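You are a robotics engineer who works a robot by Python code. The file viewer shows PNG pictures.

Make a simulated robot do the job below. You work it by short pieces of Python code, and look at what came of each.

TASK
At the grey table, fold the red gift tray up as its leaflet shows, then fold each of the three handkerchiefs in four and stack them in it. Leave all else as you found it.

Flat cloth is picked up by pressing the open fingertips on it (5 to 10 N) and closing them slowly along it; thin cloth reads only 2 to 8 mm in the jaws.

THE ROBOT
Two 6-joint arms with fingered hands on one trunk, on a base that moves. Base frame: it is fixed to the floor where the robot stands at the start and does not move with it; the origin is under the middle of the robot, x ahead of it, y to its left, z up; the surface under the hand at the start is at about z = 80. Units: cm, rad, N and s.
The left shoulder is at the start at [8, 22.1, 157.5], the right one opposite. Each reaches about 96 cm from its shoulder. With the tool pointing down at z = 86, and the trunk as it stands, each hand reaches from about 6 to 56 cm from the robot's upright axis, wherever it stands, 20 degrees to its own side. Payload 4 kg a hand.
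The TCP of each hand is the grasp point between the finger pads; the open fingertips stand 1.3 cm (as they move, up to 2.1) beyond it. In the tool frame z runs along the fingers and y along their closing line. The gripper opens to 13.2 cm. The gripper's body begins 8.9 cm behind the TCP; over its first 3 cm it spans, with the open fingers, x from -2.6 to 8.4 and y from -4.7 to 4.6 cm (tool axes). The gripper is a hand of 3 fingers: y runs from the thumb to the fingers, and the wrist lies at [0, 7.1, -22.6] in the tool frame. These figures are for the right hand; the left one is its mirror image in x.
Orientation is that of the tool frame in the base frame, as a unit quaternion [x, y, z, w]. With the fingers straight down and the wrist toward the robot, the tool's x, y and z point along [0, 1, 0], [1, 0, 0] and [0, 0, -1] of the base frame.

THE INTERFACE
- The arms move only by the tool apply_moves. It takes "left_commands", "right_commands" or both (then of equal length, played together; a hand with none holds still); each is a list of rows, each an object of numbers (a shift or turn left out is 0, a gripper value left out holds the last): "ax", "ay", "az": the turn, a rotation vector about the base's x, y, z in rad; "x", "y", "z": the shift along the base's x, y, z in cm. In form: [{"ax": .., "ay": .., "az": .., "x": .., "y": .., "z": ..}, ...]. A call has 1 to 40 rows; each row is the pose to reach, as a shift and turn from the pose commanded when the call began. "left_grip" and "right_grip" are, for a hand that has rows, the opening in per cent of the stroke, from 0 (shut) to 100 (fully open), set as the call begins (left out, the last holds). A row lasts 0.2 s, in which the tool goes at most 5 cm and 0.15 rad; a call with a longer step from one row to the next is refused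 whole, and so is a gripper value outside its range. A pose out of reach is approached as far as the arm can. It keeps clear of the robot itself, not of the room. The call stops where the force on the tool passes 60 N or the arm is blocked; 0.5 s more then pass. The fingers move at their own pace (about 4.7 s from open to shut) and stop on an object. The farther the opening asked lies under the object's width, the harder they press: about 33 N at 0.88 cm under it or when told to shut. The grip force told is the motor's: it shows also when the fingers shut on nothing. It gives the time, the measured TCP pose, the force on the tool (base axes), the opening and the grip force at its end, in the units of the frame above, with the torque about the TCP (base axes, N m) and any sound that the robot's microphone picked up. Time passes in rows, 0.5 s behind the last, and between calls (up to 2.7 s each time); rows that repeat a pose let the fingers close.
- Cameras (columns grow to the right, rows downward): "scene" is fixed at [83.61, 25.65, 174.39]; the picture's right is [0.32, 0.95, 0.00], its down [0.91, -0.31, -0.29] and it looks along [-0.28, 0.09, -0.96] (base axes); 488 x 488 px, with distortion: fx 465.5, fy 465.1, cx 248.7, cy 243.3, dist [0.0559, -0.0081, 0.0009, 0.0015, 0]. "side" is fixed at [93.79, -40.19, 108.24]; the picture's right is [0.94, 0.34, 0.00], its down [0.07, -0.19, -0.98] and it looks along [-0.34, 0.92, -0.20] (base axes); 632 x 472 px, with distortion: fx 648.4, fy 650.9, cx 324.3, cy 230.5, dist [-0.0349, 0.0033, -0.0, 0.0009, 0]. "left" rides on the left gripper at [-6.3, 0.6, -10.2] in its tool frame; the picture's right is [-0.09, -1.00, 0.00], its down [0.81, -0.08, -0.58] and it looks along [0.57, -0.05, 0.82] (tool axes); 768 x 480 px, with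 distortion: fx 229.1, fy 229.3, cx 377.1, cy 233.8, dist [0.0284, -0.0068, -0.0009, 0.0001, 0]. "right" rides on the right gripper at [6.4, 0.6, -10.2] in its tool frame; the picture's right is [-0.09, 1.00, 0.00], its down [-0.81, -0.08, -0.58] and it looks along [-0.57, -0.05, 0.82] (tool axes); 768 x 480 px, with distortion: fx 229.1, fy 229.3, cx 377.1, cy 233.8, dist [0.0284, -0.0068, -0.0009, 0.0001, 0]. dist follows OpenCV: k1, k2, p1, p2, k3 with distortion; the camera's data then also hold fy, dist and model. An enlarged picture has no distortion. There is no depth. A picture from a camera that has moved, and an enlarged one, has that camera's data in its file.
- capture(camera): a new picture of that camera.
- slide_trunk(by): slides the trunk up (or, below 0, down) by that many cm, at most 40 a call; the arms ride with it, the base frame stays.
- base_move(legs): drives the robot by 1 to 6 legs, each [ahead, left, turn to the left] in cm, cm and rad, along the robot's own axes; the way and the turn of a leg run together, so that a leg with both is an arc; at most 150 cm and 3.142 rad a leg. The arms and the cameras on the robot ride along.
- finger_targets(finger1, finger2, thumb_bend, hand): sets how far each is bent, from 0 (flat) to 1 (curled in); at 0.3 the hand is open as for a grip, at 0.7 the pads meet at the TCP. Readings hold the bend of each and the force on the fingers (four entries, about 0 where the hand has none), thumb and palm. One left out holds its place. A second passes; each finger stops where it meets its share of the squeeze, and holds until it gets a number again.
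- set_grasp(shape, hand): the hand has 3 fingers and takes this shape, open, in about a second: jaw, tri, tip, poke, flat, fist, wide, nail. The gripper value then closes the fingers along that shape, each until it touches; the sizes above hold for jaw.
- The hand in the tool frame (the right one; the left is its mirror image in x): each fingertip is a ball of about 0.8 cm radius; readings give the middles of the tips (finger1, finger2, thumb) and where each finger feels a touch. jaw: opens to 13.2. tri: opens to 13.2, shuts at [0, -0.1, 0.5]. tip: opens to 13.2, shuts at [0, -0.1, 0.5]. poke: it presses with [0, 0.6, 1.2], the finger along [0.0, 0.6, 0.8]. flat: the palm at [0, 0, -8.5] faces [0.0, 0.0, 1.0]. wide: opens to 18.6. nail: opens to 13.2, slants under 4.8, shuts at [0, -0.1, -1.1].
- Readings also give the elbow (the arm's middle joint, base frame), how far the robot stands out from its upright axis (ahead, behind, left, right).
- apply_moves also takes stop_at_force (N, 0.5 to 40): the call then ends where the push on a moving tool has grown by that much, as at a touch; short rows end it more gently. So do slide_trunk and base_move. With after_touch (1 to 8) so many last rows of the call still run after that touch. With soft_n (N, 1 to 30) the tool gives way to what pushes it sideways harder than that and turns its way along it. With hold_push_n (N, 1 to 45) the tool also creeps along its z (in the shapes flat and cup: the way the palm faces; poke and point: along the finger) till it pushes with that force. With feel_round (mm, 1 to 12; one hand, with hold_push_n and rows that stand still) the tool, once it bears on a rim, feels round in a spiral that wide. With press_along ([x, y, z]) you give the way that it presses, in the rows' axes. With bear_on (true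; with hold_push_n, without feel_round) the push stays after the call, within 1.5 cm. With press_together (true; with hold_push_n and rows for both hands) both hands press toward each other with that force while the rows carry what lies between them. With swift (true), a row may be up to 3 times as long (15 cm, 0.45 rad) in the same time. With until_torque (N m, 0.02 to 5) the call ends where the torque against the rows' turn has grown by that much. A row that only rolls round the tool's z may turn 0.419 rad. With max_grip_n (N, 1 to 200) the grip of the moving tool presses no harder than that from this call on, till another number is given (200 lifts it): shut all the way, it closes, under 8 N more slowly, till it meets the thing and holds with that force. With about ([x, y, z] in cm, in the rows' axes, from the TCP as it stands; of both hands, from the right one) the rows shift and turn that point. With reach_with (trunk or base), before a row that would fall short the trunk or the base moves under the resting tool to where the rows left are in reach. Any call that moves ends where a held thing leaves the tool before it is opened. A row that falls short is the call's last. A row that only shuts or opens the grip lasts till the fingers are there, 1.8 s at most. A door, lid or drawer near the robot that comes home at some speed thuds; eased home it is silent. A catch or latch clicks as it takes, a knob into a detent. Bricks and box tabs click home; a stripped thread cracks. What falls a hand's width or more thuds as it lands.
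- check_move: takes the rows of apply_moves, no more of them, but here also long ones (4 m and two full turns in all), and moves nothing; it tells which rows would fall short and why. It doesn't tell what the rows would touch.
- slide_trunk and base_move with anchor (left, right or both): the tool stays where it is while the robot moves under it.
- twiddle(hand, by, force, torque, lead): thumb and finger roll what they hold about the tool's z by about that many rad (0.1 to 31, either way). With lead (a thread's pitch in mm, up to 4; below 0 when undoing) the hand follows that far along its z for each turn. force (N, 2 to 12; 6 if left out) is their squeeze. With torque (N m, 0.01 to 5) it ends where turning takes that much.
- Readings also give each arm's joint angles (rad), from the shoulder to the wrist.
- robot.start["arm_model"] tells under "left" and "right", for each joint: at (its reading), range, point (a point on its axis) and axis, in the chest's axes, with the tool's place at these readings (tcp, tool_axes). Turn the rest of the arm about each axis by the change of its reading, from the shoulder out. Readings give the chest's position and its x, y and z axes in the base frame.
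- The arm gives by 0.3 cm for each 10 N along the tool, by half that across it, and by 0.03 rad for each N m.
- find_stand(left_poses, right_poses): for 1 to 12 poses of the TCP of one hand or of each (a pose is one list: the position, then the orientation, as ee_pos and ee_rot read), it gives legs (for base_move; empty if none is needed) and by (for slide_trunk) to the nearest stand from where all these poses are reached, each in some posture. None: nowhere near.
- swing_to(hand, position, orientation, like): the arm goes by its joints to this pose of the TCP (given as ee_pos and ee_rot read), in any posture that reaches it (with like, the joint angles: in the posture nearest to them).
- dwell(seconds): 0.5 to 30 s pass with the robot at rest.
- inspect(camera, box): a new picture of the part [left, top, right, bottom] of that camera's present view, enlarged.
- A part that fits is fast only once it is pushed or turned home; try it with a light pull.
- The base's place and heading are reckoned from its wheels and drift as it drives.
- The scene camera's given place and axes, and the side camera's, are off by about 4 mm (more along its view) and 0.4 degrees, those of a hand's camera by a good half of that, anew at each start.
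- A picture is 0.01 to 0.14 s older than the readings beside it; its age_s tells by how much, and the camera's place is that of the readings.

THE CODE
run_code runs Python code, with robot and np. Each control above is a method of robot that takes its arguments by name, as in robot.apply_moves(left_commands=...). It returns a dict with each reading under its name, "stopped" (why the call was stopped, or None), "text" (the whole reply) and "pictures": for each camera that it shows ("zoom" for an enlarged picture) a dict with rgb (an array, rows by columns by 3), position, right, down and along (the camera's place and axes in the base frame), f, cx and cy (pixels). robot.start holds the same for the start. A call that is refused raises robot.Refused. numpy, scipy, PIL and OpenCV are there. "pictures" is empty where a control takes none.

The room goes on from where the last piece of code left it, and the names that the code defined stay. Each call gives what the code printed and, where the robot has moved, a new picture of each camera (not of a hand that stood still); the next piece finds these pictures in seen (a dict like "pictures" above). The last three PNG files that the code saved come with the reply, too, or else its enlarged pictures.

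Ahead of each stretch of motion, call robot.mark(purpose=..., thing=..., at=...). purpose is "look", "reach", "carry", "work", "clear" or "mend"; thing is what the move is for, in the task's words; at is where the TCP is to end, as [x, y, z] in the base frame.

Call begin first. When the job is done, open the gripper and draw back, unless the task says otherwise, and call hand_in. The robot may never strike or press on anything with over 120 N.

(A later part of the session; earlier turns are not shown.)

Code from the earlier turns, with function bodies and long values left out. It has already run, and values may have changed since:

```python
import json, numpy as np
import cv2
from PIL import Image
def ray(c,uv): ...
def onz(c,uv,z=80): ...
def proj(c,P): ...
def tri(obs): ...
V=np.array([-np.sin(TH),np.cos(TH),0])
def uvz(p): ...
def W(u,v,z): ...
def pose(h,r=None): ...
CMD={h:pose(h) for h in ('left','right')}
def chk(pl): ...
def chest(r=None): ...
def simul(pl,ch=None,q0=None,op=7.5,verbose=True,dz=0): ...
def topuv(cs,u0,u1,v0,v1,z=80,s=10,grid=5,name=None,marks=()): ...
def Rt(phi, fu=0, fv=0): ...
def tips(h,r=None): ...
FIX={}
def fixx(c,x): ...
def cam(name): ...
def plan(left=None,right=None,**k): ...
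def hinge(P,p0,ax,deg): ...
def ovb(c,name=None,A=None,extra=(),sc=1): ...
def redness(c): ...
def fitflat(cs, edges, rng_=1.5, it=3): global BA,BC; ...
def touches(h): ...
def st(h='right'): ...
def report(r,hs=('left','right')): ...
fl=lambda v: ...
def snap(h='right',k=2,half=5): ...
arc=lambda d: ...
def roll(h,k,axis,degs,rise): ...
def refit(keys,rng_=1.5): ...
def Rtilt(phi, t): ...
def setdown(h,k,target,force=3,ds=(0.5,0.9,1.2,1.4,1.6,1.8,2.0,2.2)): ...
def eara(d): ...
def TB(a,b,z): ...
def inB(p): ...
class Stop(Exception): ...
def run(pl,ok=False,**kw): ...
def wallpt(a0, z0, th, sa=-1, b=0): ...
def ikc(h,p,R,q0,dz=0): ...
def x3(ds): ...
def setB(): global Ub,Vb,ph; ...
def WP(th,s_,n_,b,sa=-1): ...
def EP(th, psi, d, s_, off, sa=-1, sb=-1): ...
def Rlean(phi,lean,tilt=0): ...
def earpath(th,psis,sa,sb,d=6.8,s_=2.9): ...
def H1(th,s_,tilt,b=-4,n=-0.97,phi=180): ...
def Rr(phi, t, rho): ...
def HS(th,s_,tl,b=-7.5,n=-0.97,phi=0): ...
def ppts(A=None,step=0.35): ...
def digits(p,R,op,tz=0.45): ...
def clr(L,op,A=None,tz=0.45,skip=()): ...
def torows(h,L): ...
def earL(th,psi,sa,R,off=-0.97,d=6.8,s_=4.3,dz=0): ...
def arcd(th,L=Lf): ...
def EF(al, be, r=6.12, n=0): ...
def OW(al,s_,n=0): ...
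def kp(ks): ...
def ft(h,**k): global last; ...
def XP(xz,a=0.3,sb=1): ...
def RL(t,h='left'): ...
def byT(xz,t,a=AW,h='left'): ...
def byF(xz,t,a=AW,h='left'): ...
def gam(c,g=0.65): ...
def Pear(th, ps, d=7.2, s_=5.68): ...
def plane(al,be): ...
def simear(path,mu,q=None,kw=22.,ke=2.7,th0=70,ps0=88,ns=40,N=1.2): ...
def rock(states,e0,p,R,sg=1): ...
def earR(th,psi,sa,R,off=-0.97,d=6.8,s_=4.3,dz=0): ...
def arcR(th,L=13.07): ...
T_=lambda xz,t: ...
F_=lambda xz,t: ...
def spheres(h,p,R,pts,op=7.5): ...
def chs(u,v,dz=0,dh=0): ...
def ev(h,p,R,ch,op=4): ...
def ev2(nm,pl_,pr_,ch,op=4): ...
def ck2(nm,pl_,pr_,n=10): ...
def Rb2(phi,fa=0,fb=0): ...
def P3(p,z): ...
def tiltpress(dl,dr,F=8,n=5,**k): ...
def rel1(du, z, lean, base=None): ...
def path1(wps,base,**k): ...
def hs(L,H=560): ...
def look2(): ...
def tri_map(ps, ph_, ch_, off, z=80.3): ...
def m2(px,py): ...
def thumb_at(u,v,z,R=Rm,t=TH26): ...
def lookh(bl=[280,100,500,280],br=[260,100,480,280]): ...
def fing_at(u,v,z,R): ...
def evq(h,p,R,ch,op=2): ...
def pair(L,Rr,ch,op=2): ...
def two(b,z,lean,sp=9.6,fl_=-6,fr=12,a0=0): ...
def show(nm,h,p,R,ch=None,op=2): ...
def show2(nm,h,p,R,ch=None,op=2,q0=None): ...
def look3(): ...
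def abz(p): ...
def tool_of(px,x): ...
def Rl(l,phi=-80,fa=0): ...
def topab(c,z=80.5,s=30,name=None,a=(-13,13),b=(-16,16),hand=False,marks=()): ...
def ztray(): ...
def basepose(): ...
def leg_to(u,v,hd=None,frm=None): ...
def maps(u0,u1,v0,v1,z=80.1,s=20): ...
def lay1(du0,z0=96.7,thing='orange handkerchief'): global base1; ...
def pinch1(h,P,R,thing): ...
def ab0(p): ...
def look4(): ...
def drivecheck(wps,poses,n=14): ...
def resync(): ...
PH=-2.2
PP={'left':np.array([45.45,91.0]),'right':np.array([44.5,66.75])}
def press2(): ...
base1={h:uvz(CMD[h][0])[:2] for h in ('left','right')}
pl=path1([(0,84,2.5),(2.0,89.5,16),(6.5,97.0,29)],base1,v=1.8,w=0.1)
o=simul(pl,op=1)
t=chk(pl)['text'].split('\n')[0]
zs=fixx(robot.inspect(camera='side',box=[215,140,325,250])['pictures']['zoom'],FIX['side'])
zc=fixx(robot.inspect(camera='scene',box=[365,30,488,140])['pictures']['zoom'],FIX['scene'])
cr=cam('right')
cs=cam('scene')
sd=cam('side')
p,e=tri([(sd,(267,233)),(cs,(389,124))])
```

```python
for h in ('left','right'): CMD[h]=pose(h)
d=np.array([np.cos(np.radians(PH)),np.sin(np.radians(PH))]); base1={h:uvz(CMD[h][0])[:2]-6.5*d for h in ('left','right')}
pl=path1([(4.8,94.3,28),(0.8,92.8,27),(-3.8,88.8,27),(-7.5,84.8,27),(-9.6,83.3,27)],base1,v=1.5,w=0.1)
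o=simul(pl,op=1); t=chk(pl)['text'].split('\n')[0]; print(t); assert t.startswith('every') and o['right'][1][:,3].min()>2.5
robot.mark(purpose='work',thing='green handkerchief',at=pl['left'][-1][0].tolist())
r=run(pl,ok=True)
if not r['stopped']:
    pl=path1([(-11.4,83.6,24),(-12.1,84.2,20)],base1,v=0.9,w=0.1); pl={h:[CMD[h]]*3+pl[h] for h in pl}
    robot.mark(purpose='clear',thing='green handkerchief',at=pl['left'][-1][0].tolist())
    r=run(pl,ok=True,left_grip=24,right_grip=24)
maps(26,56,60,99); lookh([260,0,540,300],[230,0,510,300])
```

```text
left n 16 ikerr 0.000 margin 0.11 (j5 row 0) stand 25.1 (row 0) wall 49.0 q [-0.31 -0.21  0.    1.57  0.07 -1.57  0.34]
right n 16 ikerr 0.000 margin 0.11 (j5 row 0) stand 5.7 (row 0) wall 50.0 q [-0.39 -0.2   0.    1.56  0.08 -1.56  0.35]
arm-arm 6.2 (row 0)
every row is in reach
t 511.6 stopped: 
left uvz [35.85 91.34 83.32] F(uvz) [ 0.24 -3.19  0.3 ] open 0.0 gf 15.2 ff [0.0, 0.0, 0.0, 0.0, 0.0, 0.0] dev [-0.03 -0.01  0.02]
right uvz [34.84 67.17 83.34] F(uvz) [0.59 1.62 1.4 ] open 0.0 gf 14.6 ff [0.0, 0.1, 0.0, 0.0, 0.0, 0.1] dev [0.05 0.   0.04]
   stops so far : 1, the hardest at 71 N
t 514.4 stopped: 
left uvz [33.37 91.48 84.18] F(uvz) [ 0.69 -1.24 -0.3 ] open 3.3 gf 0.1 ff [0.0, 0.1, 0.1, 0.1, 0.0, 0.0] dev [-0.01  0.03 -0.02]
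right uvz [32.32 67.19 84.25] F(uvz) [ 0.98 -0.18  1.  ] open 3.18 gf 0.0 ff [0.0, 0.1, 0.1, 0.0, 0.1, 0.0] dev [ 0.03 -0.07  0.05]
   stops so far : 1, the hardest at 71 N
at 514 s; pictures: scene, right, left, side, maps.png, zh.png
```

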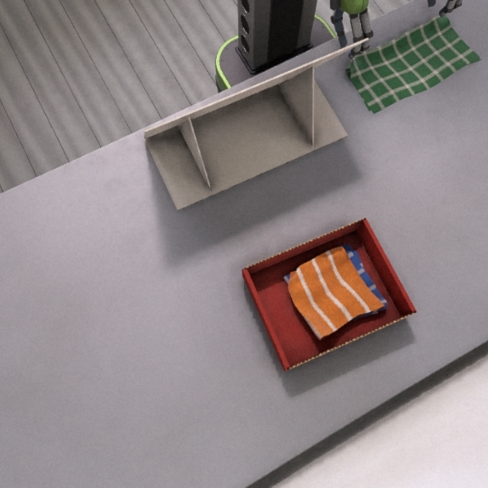

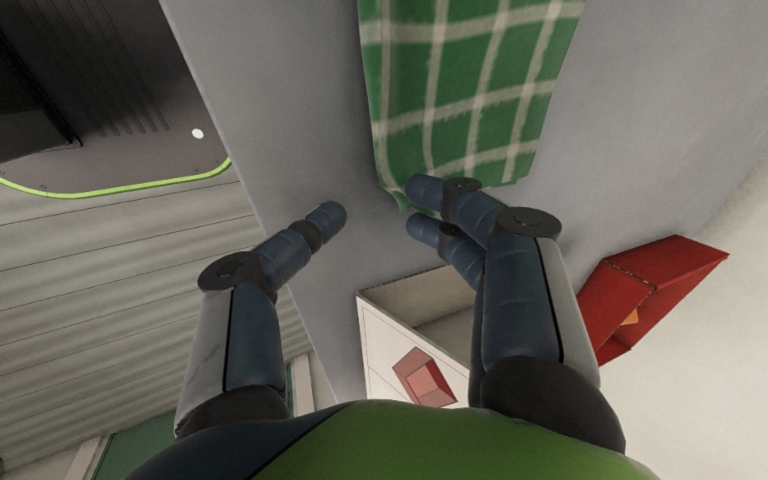

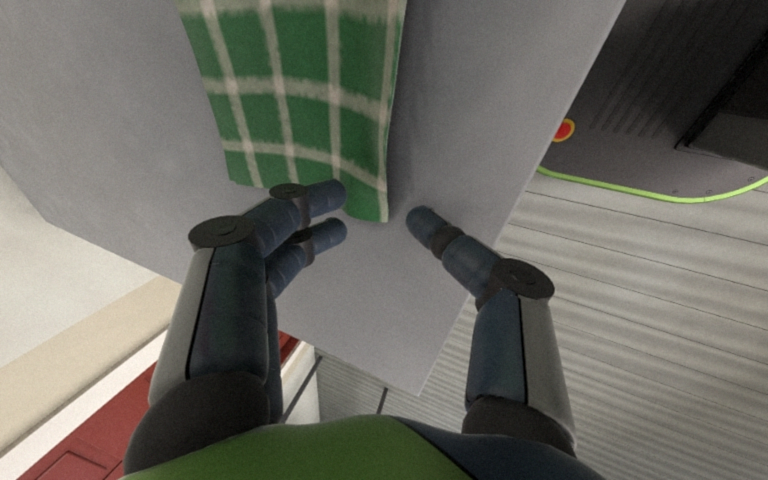

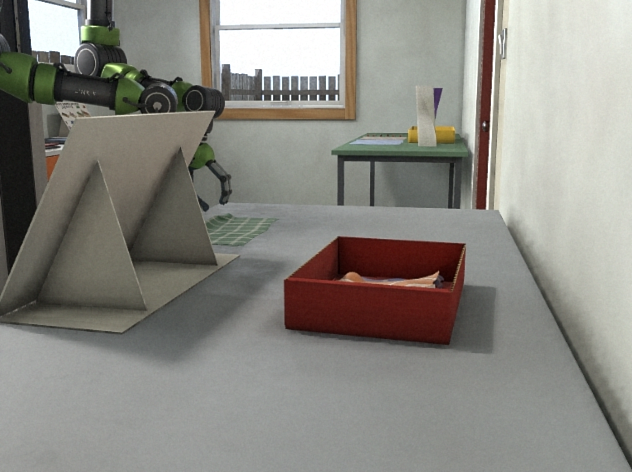

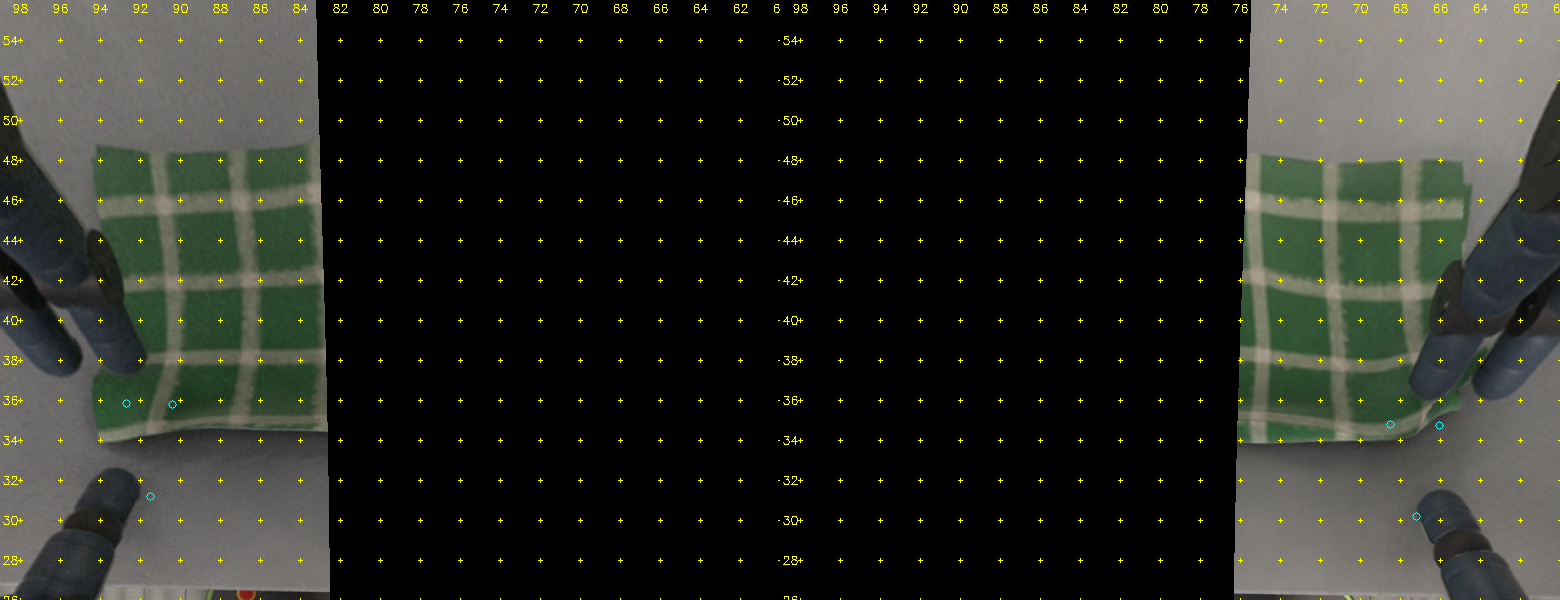

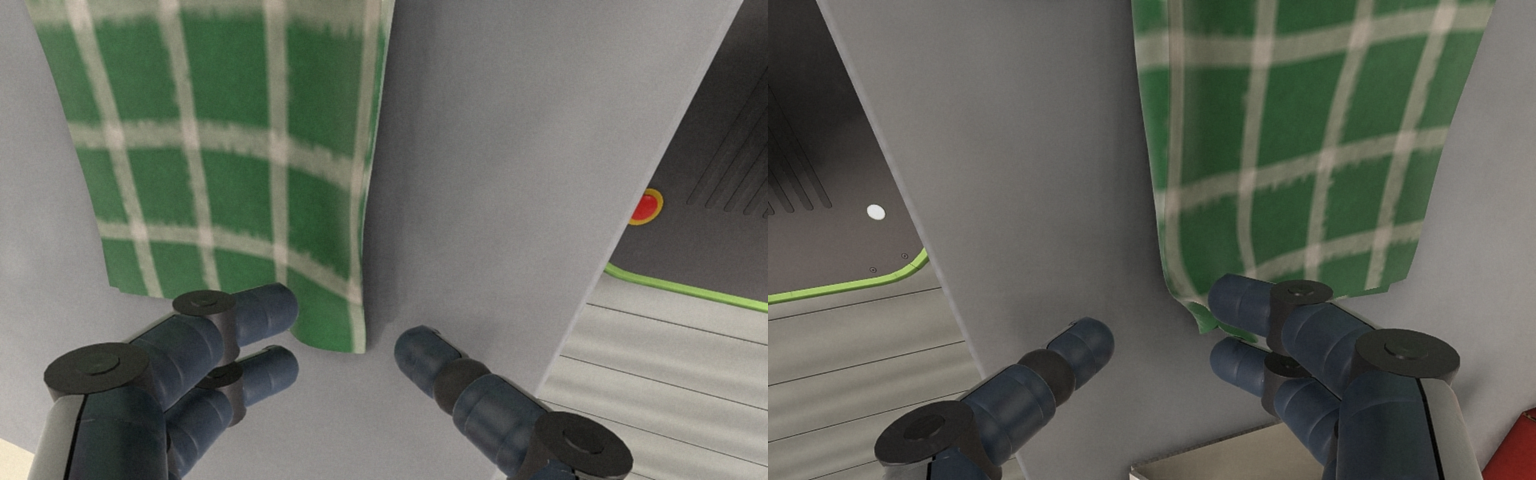

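```python
Rw=[(W(33.6,68.5,86.6),Rt(8,19)),(W(37.5,73.2,87.4),Rt(46,12)),(W(41.0,78.8,86.5),Rt(82,2)),(W(41.2,79.3,85.5),Rt(88,0,-1.2))]
Lw=[(W(34,93.5,86.8),Rt(0,20)),(W(36,99,90),Rt(6,22)),(W(38,103,92),Rt(11,24)),(W(38.5,104,92.5),Rt(12,24))]
pl=plan(left=Lw,right=Rw,v=2.8,w=0.14)
o=simul(pl,op=3); t=chk(pl)['text'].split('\n')[0]; print(t)
ev2('pinch',pl['left'][-1],(W(41.2,79.3,81.3),Rt(88,0,-1.2)),chest(),op=3)
assert t.startswith('every') and o['dm']>2 and o['right'][1][:,3].min()>2.5
robot.mark(purpose='reach',thing='green handkerchief',at=pl['right'][-1][0].tolist())
r=run(pl,right_grip=26,left_grip=24)
topuv(cam('right'),29,55,60,98,z=80.3,s=32,grid=2,name='t2.png',marks=[uvz(t)[:2] for t in tips('right')]);
zc=robot.inspect(camera='scene',box=[335,40,415,120])['pictures']['zoom']; Image.fromarray(zc['rgb']).save('z.png')
```

```text
left n 14 ikerr 0.000 margin 0.10 (j5 row 13) stand 27.7 (row 0) wall 60.6 q [ 0.18 -0.18  0.    1.83  0.12 -1.91  0.09]
right n 14 ikerr 0.000 margin 0.05 (j5 row 6) stand 8.8 (row 0) wall 57.0 q [-0.69  0.35  0.    0.95 -0.54 -1.75 -0.89]
arm-arm 6.1 (row 13)
every row is in reach
   pinch l[e0.00 j4 1.83 mg 0.10(j5) cl 39] r[e0.00 j4 0.66 mg 0.42(j5) cl 18] aa 5.3
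t 517.8 stopped: 
left uvz [ 38.47 104.12  92.48] F(uvz) [ 0.3  -1.17 -0.1 ] open 3.3 gf 0.1 ff [0.0, 0.0, 0.0, 0.0, 0.0, 0.0] dev [-0.03  0.12 -0.02]
right uvz [41.22 79.35 85.53] F(uvz) [ 0.7  -0.63  1.  ] open 3.41 gf 0.0 ff [0.0, 0.0, 0.1, 0.0, 0.1, 0.0] dev [0.02 0.05 0.03]
   stops so far : 1, the hardest at 71 N
at 518 s; pictures: scene, right, left, side, t2.png, z.png
```

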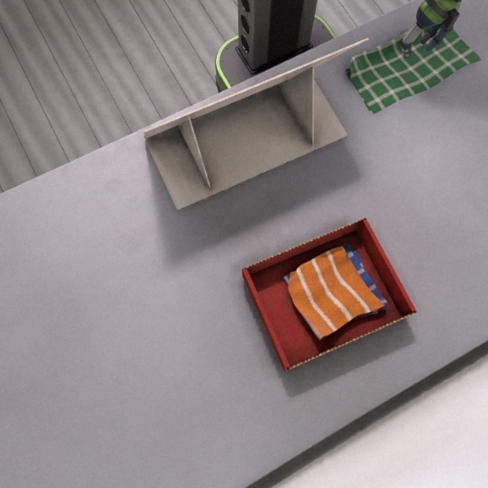

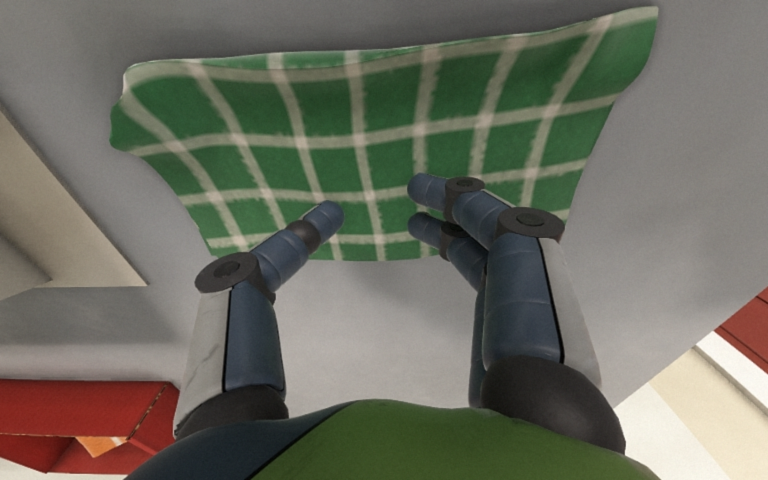

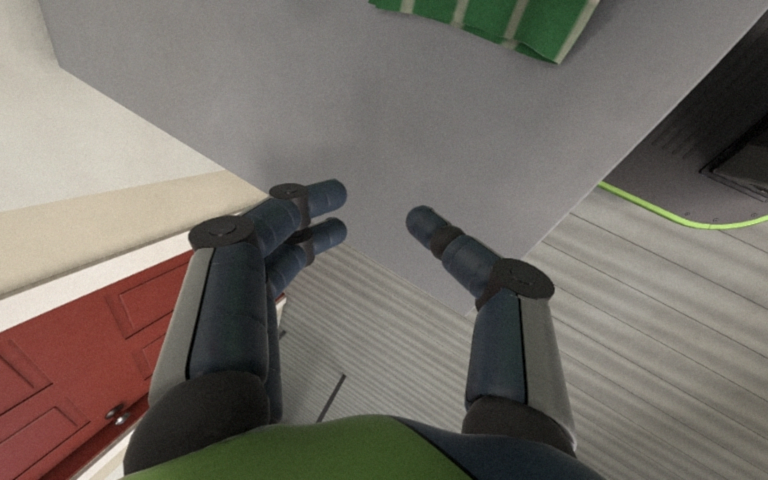

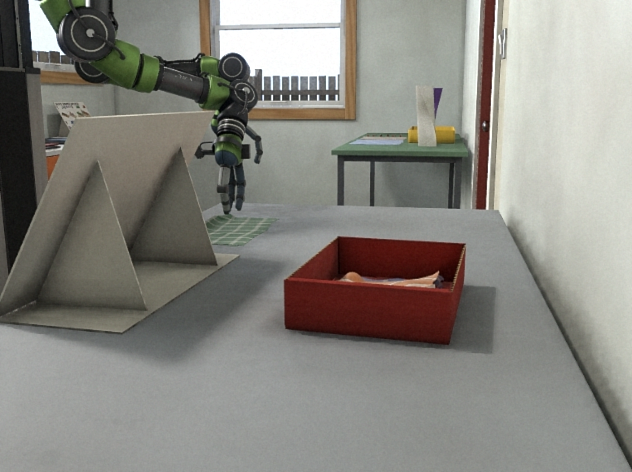

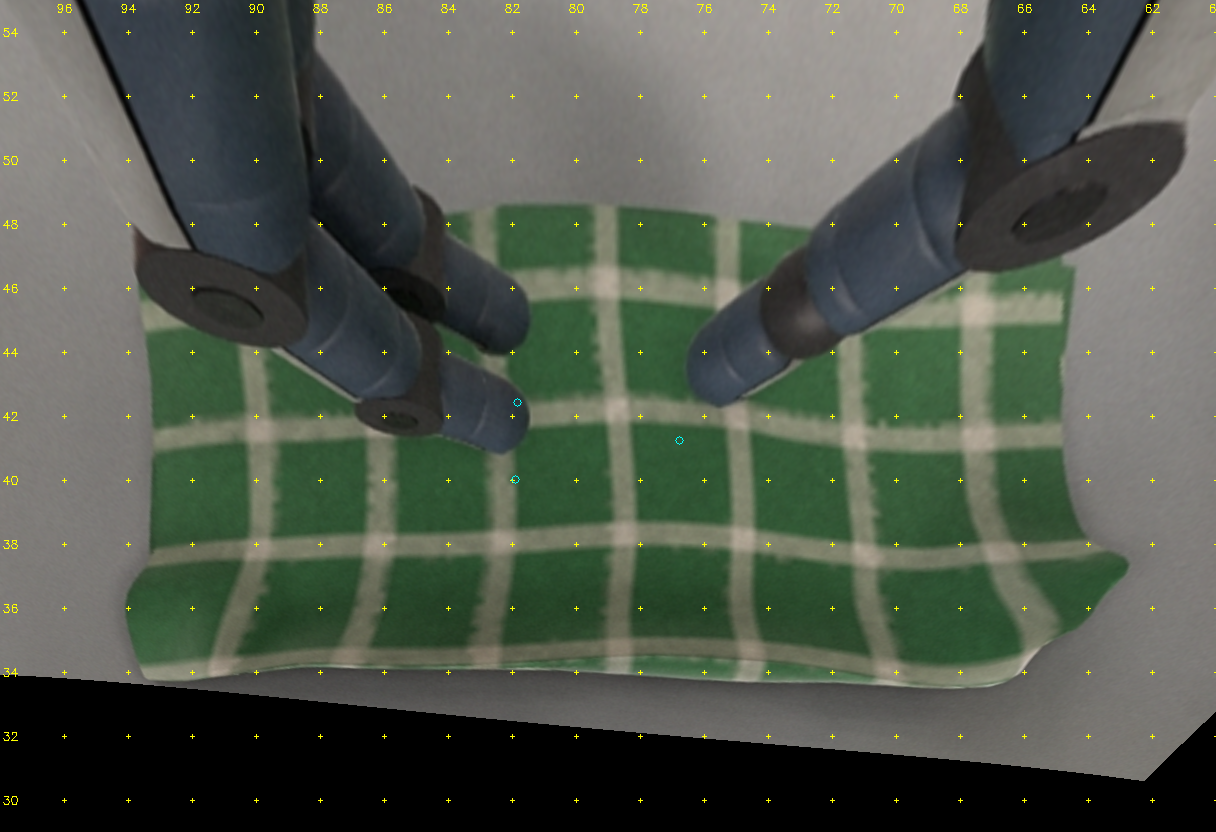

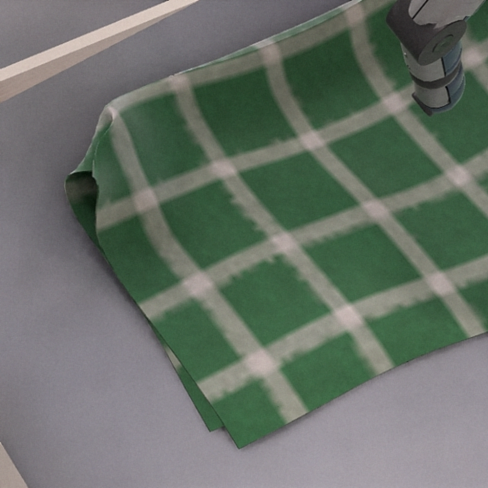

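```python
pinch1('right',np.array([40.5,79.0]),Rt(88.3,0,-0.9),'green handkerchief')
topuv(cam('right'),29,55,60,98,z=80.3,s=32,grid=2,name='t2.png',marks=[uvz(t)[:2] for t in tips('right')]);
```

```text
every row is in reach
t 521.2 stopped: 
right uvz [40.55 79.02 81.49] F(uvz) [ 0.3  -0.05  7.5 ] open 3.45 gf 0.1 ff [0.0, 0.1, 0.1, 0.0, 0.0, 0.1] dev [0. 0. 0.]
   stops so far : 1, the hardest at 71 N
dF [-0.52  0.5   6.2 ] contact [-1.1 -0.5 -0.1]
   tips [[39.33, 81.55, 81.05], [41.76, 81.57, 81.02], [40.57, 76.46, 81.05]] touch [] other F [ 0.38 -1.29 -0.4 ]
t 523.4 stopped: 
right uvz [40.6  79.   81.51] F(uvz) [ 1.05 -0.39  5.8 ] open 0.0 gf 15.5 ff [0.0, 0.0, 0.0, 0.0, 0.0, 0.0] dev [0. 0. 0.]
   stops so far : 1, the hardest at 71 N
   tips [[39.41, 79.45, 81.07], [41.8, 79.62, 81.01], [40.53, 78.22, 81.15]] touch [] other F [ 0.48 -1.3  -0.3 ]
at 524 s; pictures: scene, right, side, t2.png
```

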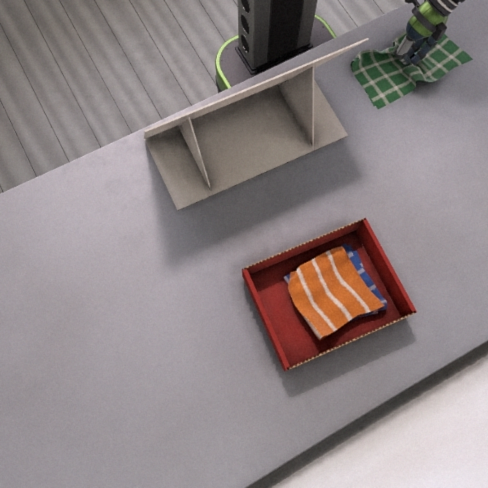

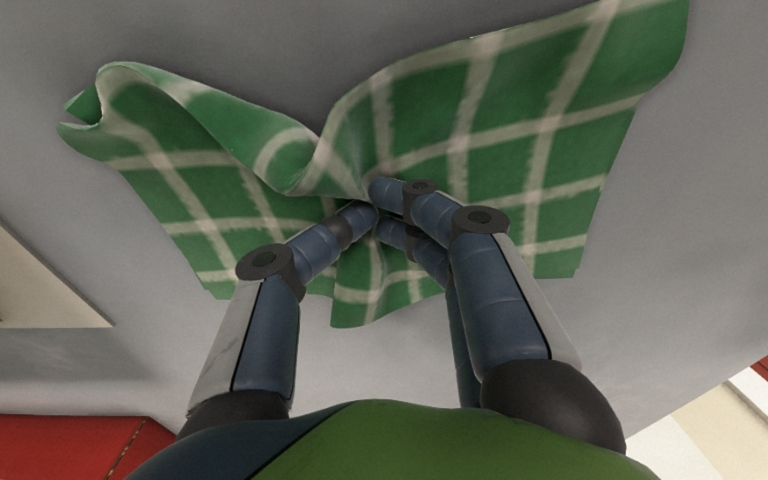

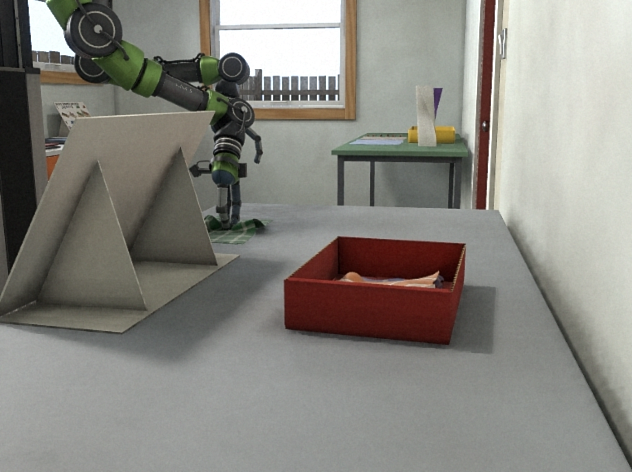

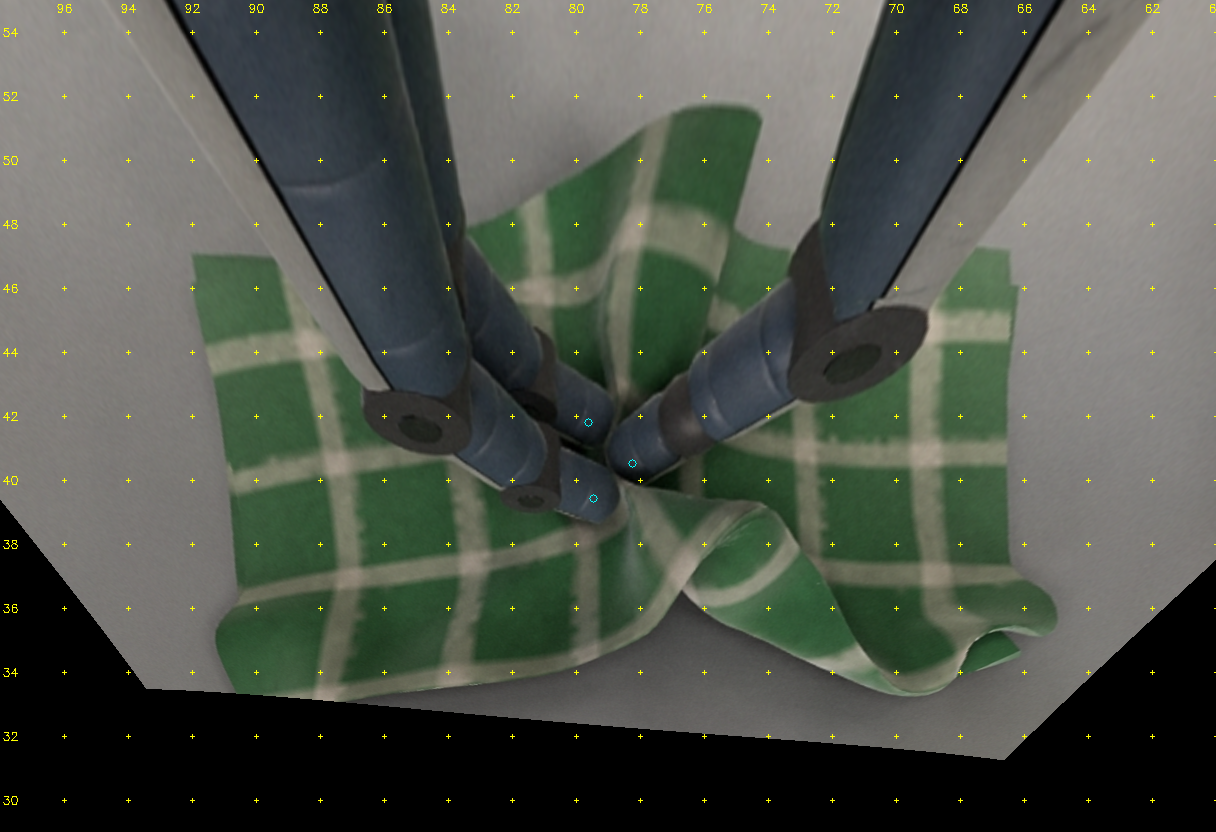

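```python
p=uvz(CMD['right'][0])
pl=plan(right=[(W(p[0],p[1],86),Rt(88.3,1,-1)),(W(p[0]+1.2,p[1]-0.3,93),Rt(88.3,9,-2)),(W(p[0]+5.5,p[1]-2.5,98.8),Rt(88.3,17,-5))],v=1.8,w=0.1)
o=simul(pl,op=1); t=chk(pl)['text'].split('\n')[0]; print(t); assert t.startswith('every')
robot.mark(purpose='carry',thing='green handkerchief',at=pl['right'][-1][0].tolist())
r=run(pl,ok=True); CMD['right']=pose('right')
zs=robot.inspect(camera='side',box=[195,130,305,240])['pictures']['zoom']; zr=robot.inspect(camera='right',box=[230,20,500,290])['pictures']['zoom']
Image.fromarray(hs([zs['rgb'],zr['rgb']],520)).save('z.png')
```

```text
right n 13 ikerr 0.000 margin 0.09 (j5 row 10) stand 15.1 (row 12) wall 54.8 q [-0.69  0.21  0.    1.49 -0.82 -1.91 -1.03]
arm-arm 5.4 (row 0)
every row is in reach
t 526.7 stopped: 
right uvz [46.   76.49 98.62] F(uvz) [ 0.73 -0.44  0.6 ] open 0.0 gf 14.8 ff [0.0, 0.1, 0.0, 0.0, 0.0, 0.0] dev [-0.11 -0.01 -0.18]
   stops so far : 1, the hardest at 71 N
at 527 s; pictures: scene, right, side, z.png
```

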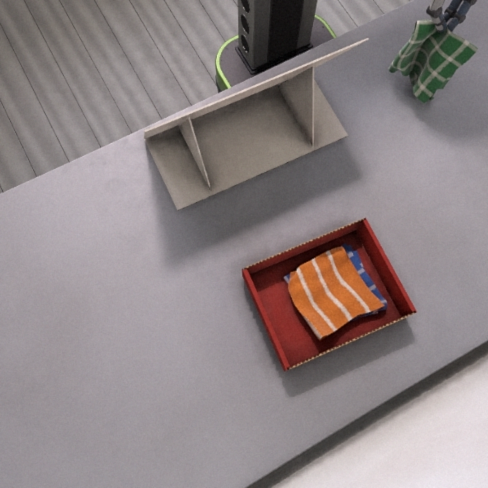

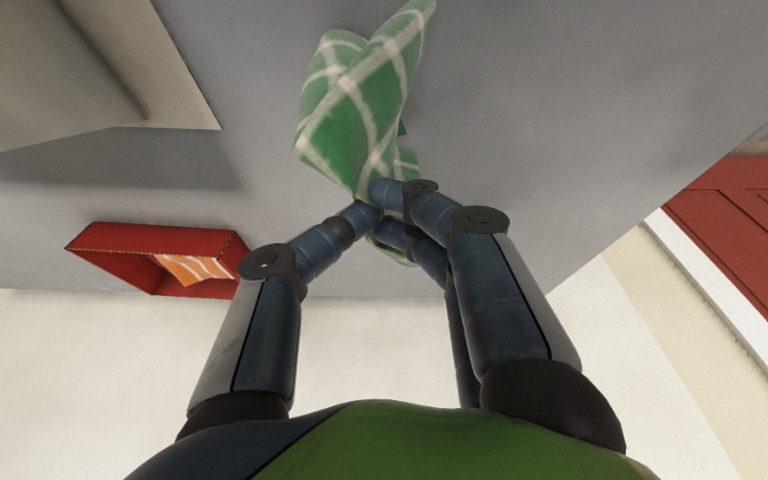

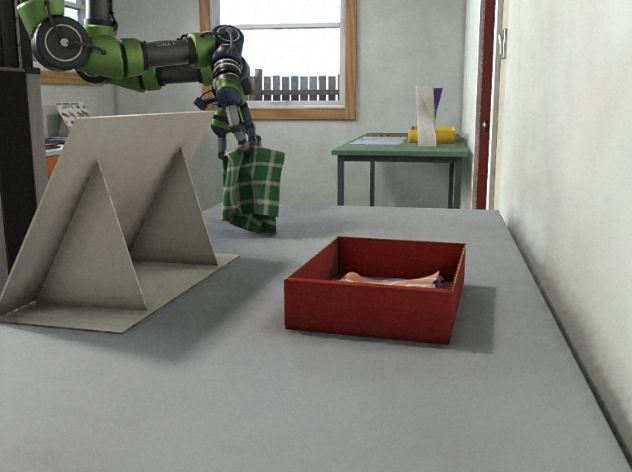

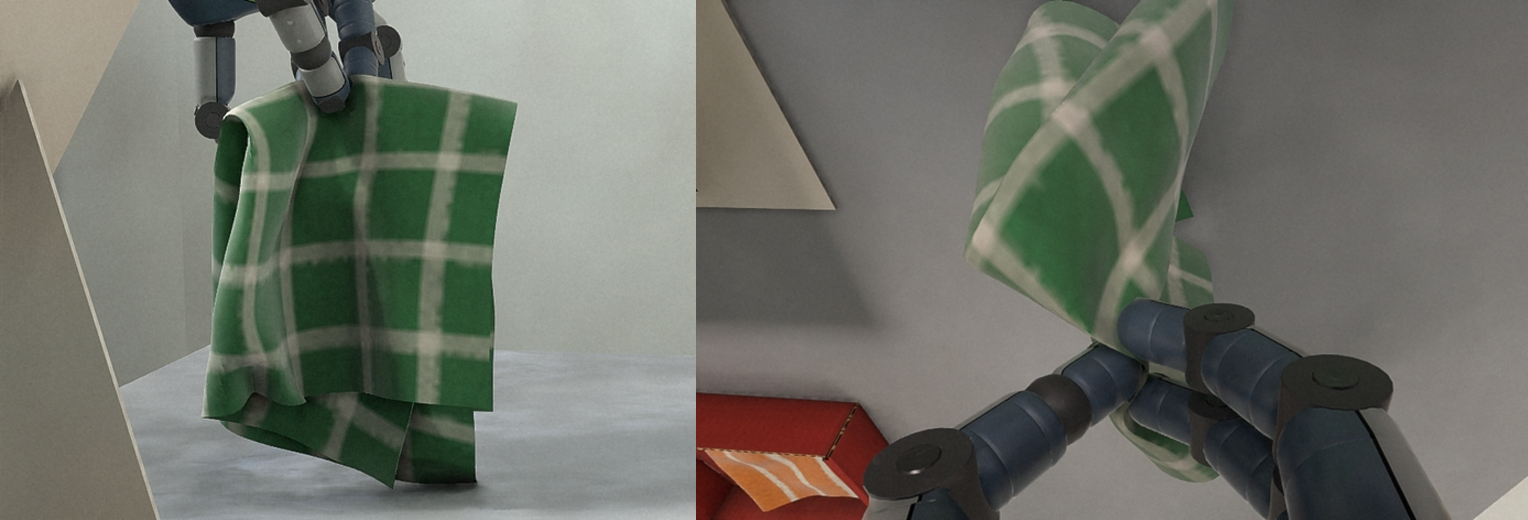

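```python
zc=fixx(robot.inspect(camera='scene',box=[380,5,488,113])['pictures']['zoom'],FIX['scene']); zs=fixx(robot.inspect(camera='side',box=[205,140,300,240])['pictures']['zoom'],FIX['side'])
g=lambda im,p=0.7:(255*(im/255.)**p).astype(np.uint8)
Image.fromarray(hs([g(zs['rgb']),g(zc['rgb'])],660)).save('z.png')
zr=robot.inspect(camera='right',box=[270,0,480,280])['pictures']['zoom']; Image.fromarray(cv2.resize(g(zr['rgb'],0.9),None,fx=1.7,fy=1.7,interpolation=cv2.INTER_CUBIC)).save('z2.png')
```

```text
at 529 s; pictures: z.png, z2.png
```

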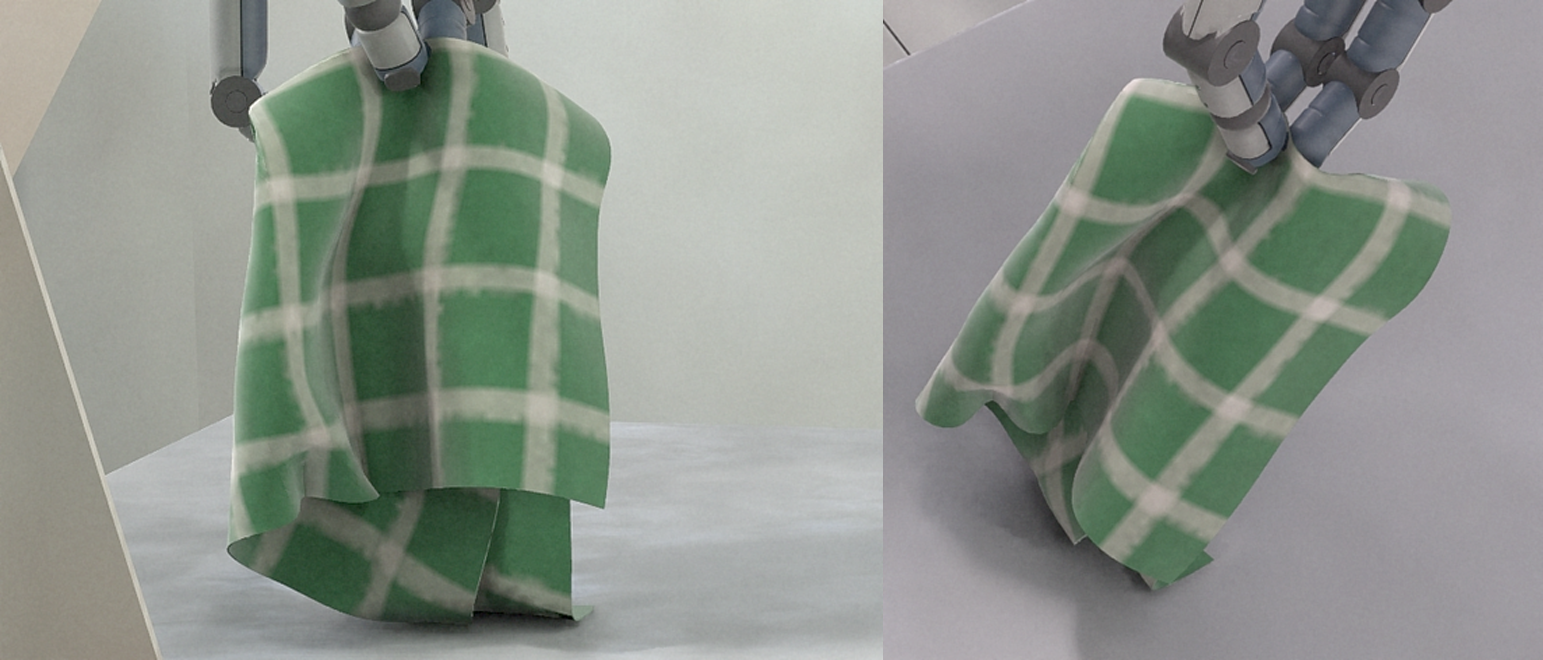

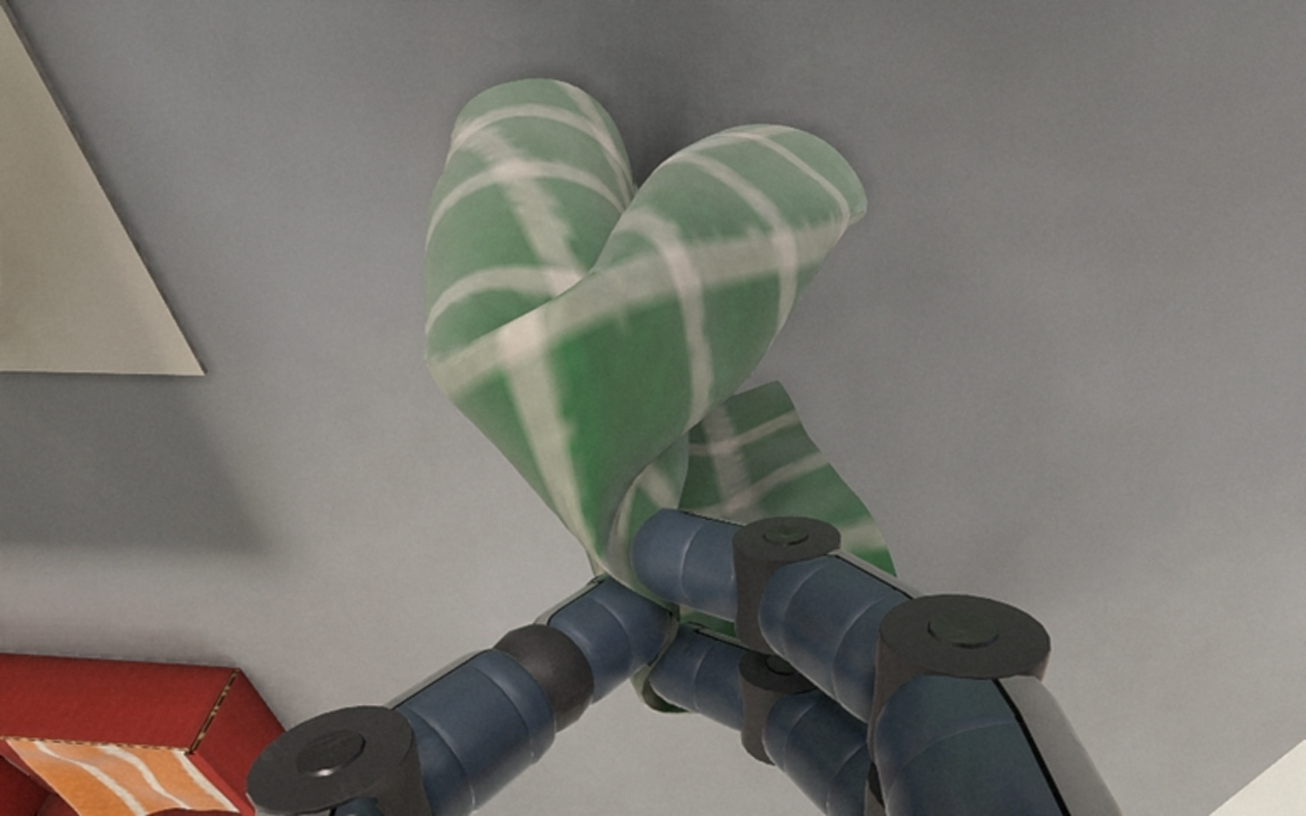

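```python
for u_,v_,z,fu,fv,phi in ((46,79,109,30,0,88),(40,79,109,35,0,88),(34,79,108,42,0,88),(34,76,108,42,0,88),(52,79,109,25,0,88),(60,79,108,25,0,88),(60,79,84,40,0,88),(58,79,84,25,0,88),(50,79,95,25,0,88)):
    show('u%g v%g z%g fu%g'%(u_,v_,z,fu),'right',W(u_,v_,z),Rt(phi,fu,fv))
print('two hands high')
for u_,z,fu in ((33,111,55),(33,111,65),(40,111,55),(48,111,45),(48,96,28),(33,84,20),(60,111,40),(62,111,35)):
    ev2('u%g z%g fu%g'%(u_,z,fu),(W(u_,92.5,z),Rt(0,fu)),(W(u_,67.5,z),Rt(0,fu)),chest(),op=1)
k=488/660
for nm,a_,b_ in (('C1',(606,508),(1158,588)),):
    p,e=tri([(zs,(a_[0]*472/660,a_[1]*472/660)),(zc,((b_[0]-883)*k,b_[1]*k))]); print(nm,uvz(p),e)
for nm,a_ in (('C3',(472,622)),('C4',(590,610))): print(nm,uvz(onz(zs,[(a_[0]*472/660,a_[1]*472/660)],80.1)[0]))
print('C2',[uvz(onz(zr,[(780/1.7,383/1.7)],z)[0]).round(1) for z in (80,84)])
```

```text
u46 v79 z109 fu30 e0.000 j4 1.82 mg 0.03(j5) cl 18.6
  u40 v79 z109 fu35 e0.000 j4 1.96 mg -0.02(j5) cl 20.5
  u34 v79 z108 fu42 e0.000 j4 2.03 mg -0.06(j5) cl 22.7
  u34 v76 z108 fu42 e0.000 j4 2.10 mg -0.02(j5) cl 20.1
  u52 v79 z109 fu25 e0.000 j4 1.62 mg 0.07(j5) cl 18.7
  u60 v79 z108 fu25 e0.000 j4 1.32 mg 0.21(j5) cl 21.1
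  u60 v79 z84 fu40 e0.060 j4 0.52 mg 0.48(j3) cl 19.7
  u58 v79 z84 fu25 e0.072 j4 0.27 mg 0.23(j3) cl 19.6
  u50 v79 z95 fu25 e0.000 j4 1.32 mg 0.31(j5) cl 17.4
two hands high
   u33 z111 fu55 l[e0.00 j4 2.50 mg 0.07(j3) cl 36] r[e0.00 j4 2.46 mg 0.11(j3) cl 16] aa 7.0
   u33 z111 fu65 l[e0.00 j4 2.46 mg 0.10(j3) cl 37] r[e0.00 j4 2.42 mg 0.14(j3) cl 16] aa 7.0
   u40 z111 fu55 l[e0.00 j4 2.38 mg 0.19(j3) cl 33] r[e0.00 j4 2.33 mg 0.22(j5) cl 12] aa 7.0
   u48 z111 fu45 l[e0.00 j4 2.16 mg -0.01(j5) cl 30] r[e0.00 j4 2.10 mg -0.02(j5) cl 10] aa 7.0
   u48 z96 fu28 l[e0.00 j4 1.69 mg 0.09(j5) cl 27] r[e0.00 j4 1.63 mg 0.09(j5) cl 7] aa 7.0
   u33 z84 fu20 l[e0.00 j4 1.62 mg 0.30(j5) cl 28] r[e0.00 j4 1.57 mg 0.29(j5) cl 9] aa 7.0
   u60 z111 fu40 l[e0.00 j4 1.75 mg -0.03(j5) cl 31] r[e0.00 j4 1.68 mg -0.01(j5) cl 13] aa 7.0
   u62 z111 fu35 l[e0.00 j4 1.61 mg -0.08(j5) cl 32] r[e0.00 j4 1.54 mg -0.06(j5) cl 14] aa 7.0
C1 [53.38 73.48 84.61] [0.1354893991193422, 0.13548939911934416]
C3 [48.14 76.66 80.1 ]
C4 [51.49 79.09 80.1 ]
C2 [array([51.6, 80. , 80. ]), array([49.4, 79.6, 84. ])]
at 529 s; pictures: none, as the robot has not moved
```

```python
pl=plan(right=[(W(51,77.5,104),Rt(88.3,22,-3)),(W(58,79,109),Rt(88.3,24,0))],v=2.0,w=0.1)
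o=simul(pl,op=1); t=chk(pl)['text'].split('\n')[0]; print(t); assert t.startswith('every')
robot.mark(purpose='mend',thing='green handkerchief',at=pl['right'][-1][0].tolist())
r=run(pl,ok=True)
zs=fixx(robot.inspect(camera='side',box=[215,85,375,245])['pictures']['zoom'],FIX['side']); zc=fixx(robot.inspect(camera='scene',box=[380,20,488,170])['pictures']['zoom'],FIX['scene'])
Image.fromarray(hs([g(zs['rgb']),g(zc['rgb'])],660)).save('z.png')
```

```text
right n 10 ikerr 0.000 margin 0.10 (j5 row 0) stand 15.2 (row 0) wall 42.9 q [-0.59  0.47  0.    1.41 -0.82 -1.85 -1.12]
arm-arm 11.7 (row 0)
every row is in reach
t 531.3 stopped: 
right uvz [ 58.04  79.03 108.96] F(uvz) [0.74 0.17 0.8 ] open 0.0 gf 15.6 ff [0.1, 0.1, 0.1, 0.1, 0.0, 0.0] dev [ 0.04  0.03 -0.04]
   stops so far : 1, the hardest at 71 N
at 532 s; pictures: scene, right, side, z.png
```

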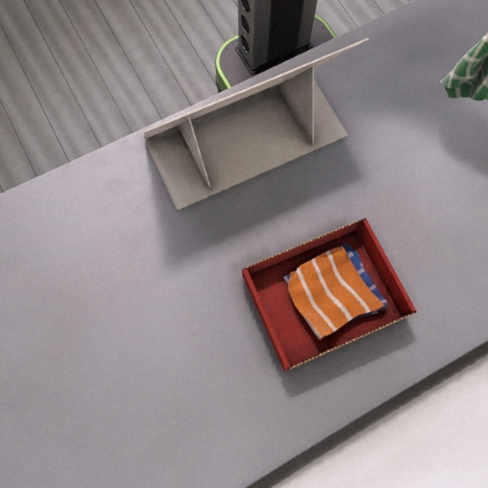

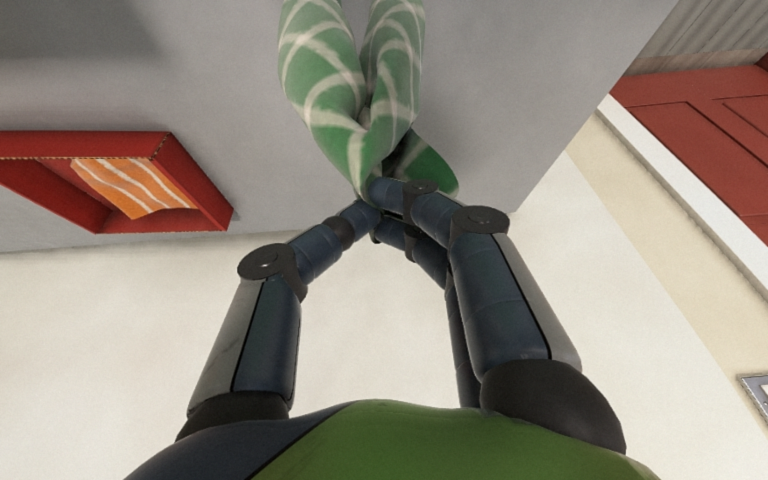

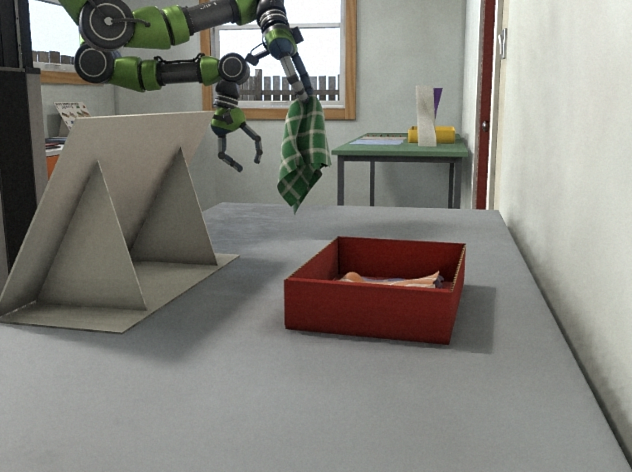

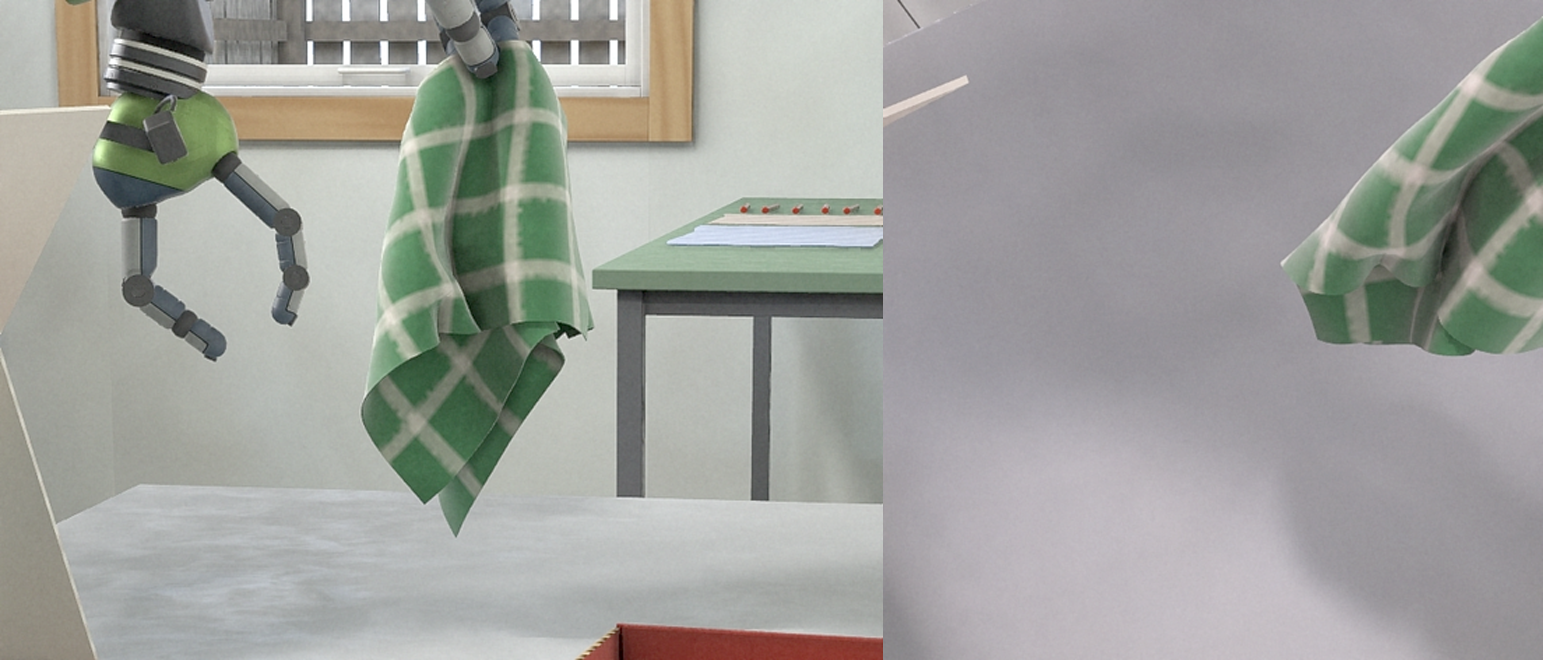

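```python
ks=472/660; kc=488/660
def onray(c,px,v):
    o=np.array(c['position']); d=ray(c,[px])[0]; return o+d*(v-o@V)/(d@V)
im=g(zc['rgb']).copy(); im=cv2.resize(im,None,fx=1.6,fy=1.6,interpolation=cv2.INTER_CUBIC)
for nm,px,col in (('C3',(427,503),(255,0,0)),('C4',(458,536),(0,0,255)),('side',(362,412),(255,255,0))):
    for v_ in range(70,88,2):
        P=onray(zs,(px[0]*ks,px[1]*ks),v_); q=proj(zc,P[None])[0]*1.6
        cv2.circle(im,tuple(q.astype(int)),2,col,-1); cv2.putText(im,str(v_),tuple(q.astype(int)+[3,-3]),0,0.35,col,1)
    print(nm,[uvz(onray(zs,(px[0]*ks,px[1]*ks),v_)).round(1).tolist() for v_ in (72,78,84)])
Image.fromarray(im).save('z.png')
cr=cam('right'); im=cr['rgb'].copy()
for nm,px,col in (('C3',(427,503),(255,0,0)),('C4',(458,536),(0,0,255))):
    for v_ in range(70,88,2):
        q=proj(cr,onray(zs,(px[0]*ks,px[1]*ks),v_)[None])[0]; cv2.circle(im,tuple(q.astype(int)),2,col,-1)
Image.fromarray(cv2.resize(im[:260,220:540],None,fx=3,fy=3,interpolation=cv2.INTER_CUBIC)).save('z2.png')
```

```text
C3 [[56.9, 72.0, 87.0], [55.5, 78.0, 86.0], [54.2, 84.0, 85.0]]
C4 [[58.4, 72.0, 85.4], [57.2, 78.0, 84.3], [55.9, 84.0, 83.2]]
side [[53.7, 72.0, 91.5], [52.2, 78.0, 90.7], [50.7, 84.0, 89.9]]
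at 532 s; pictures: z.png, z2.png
```

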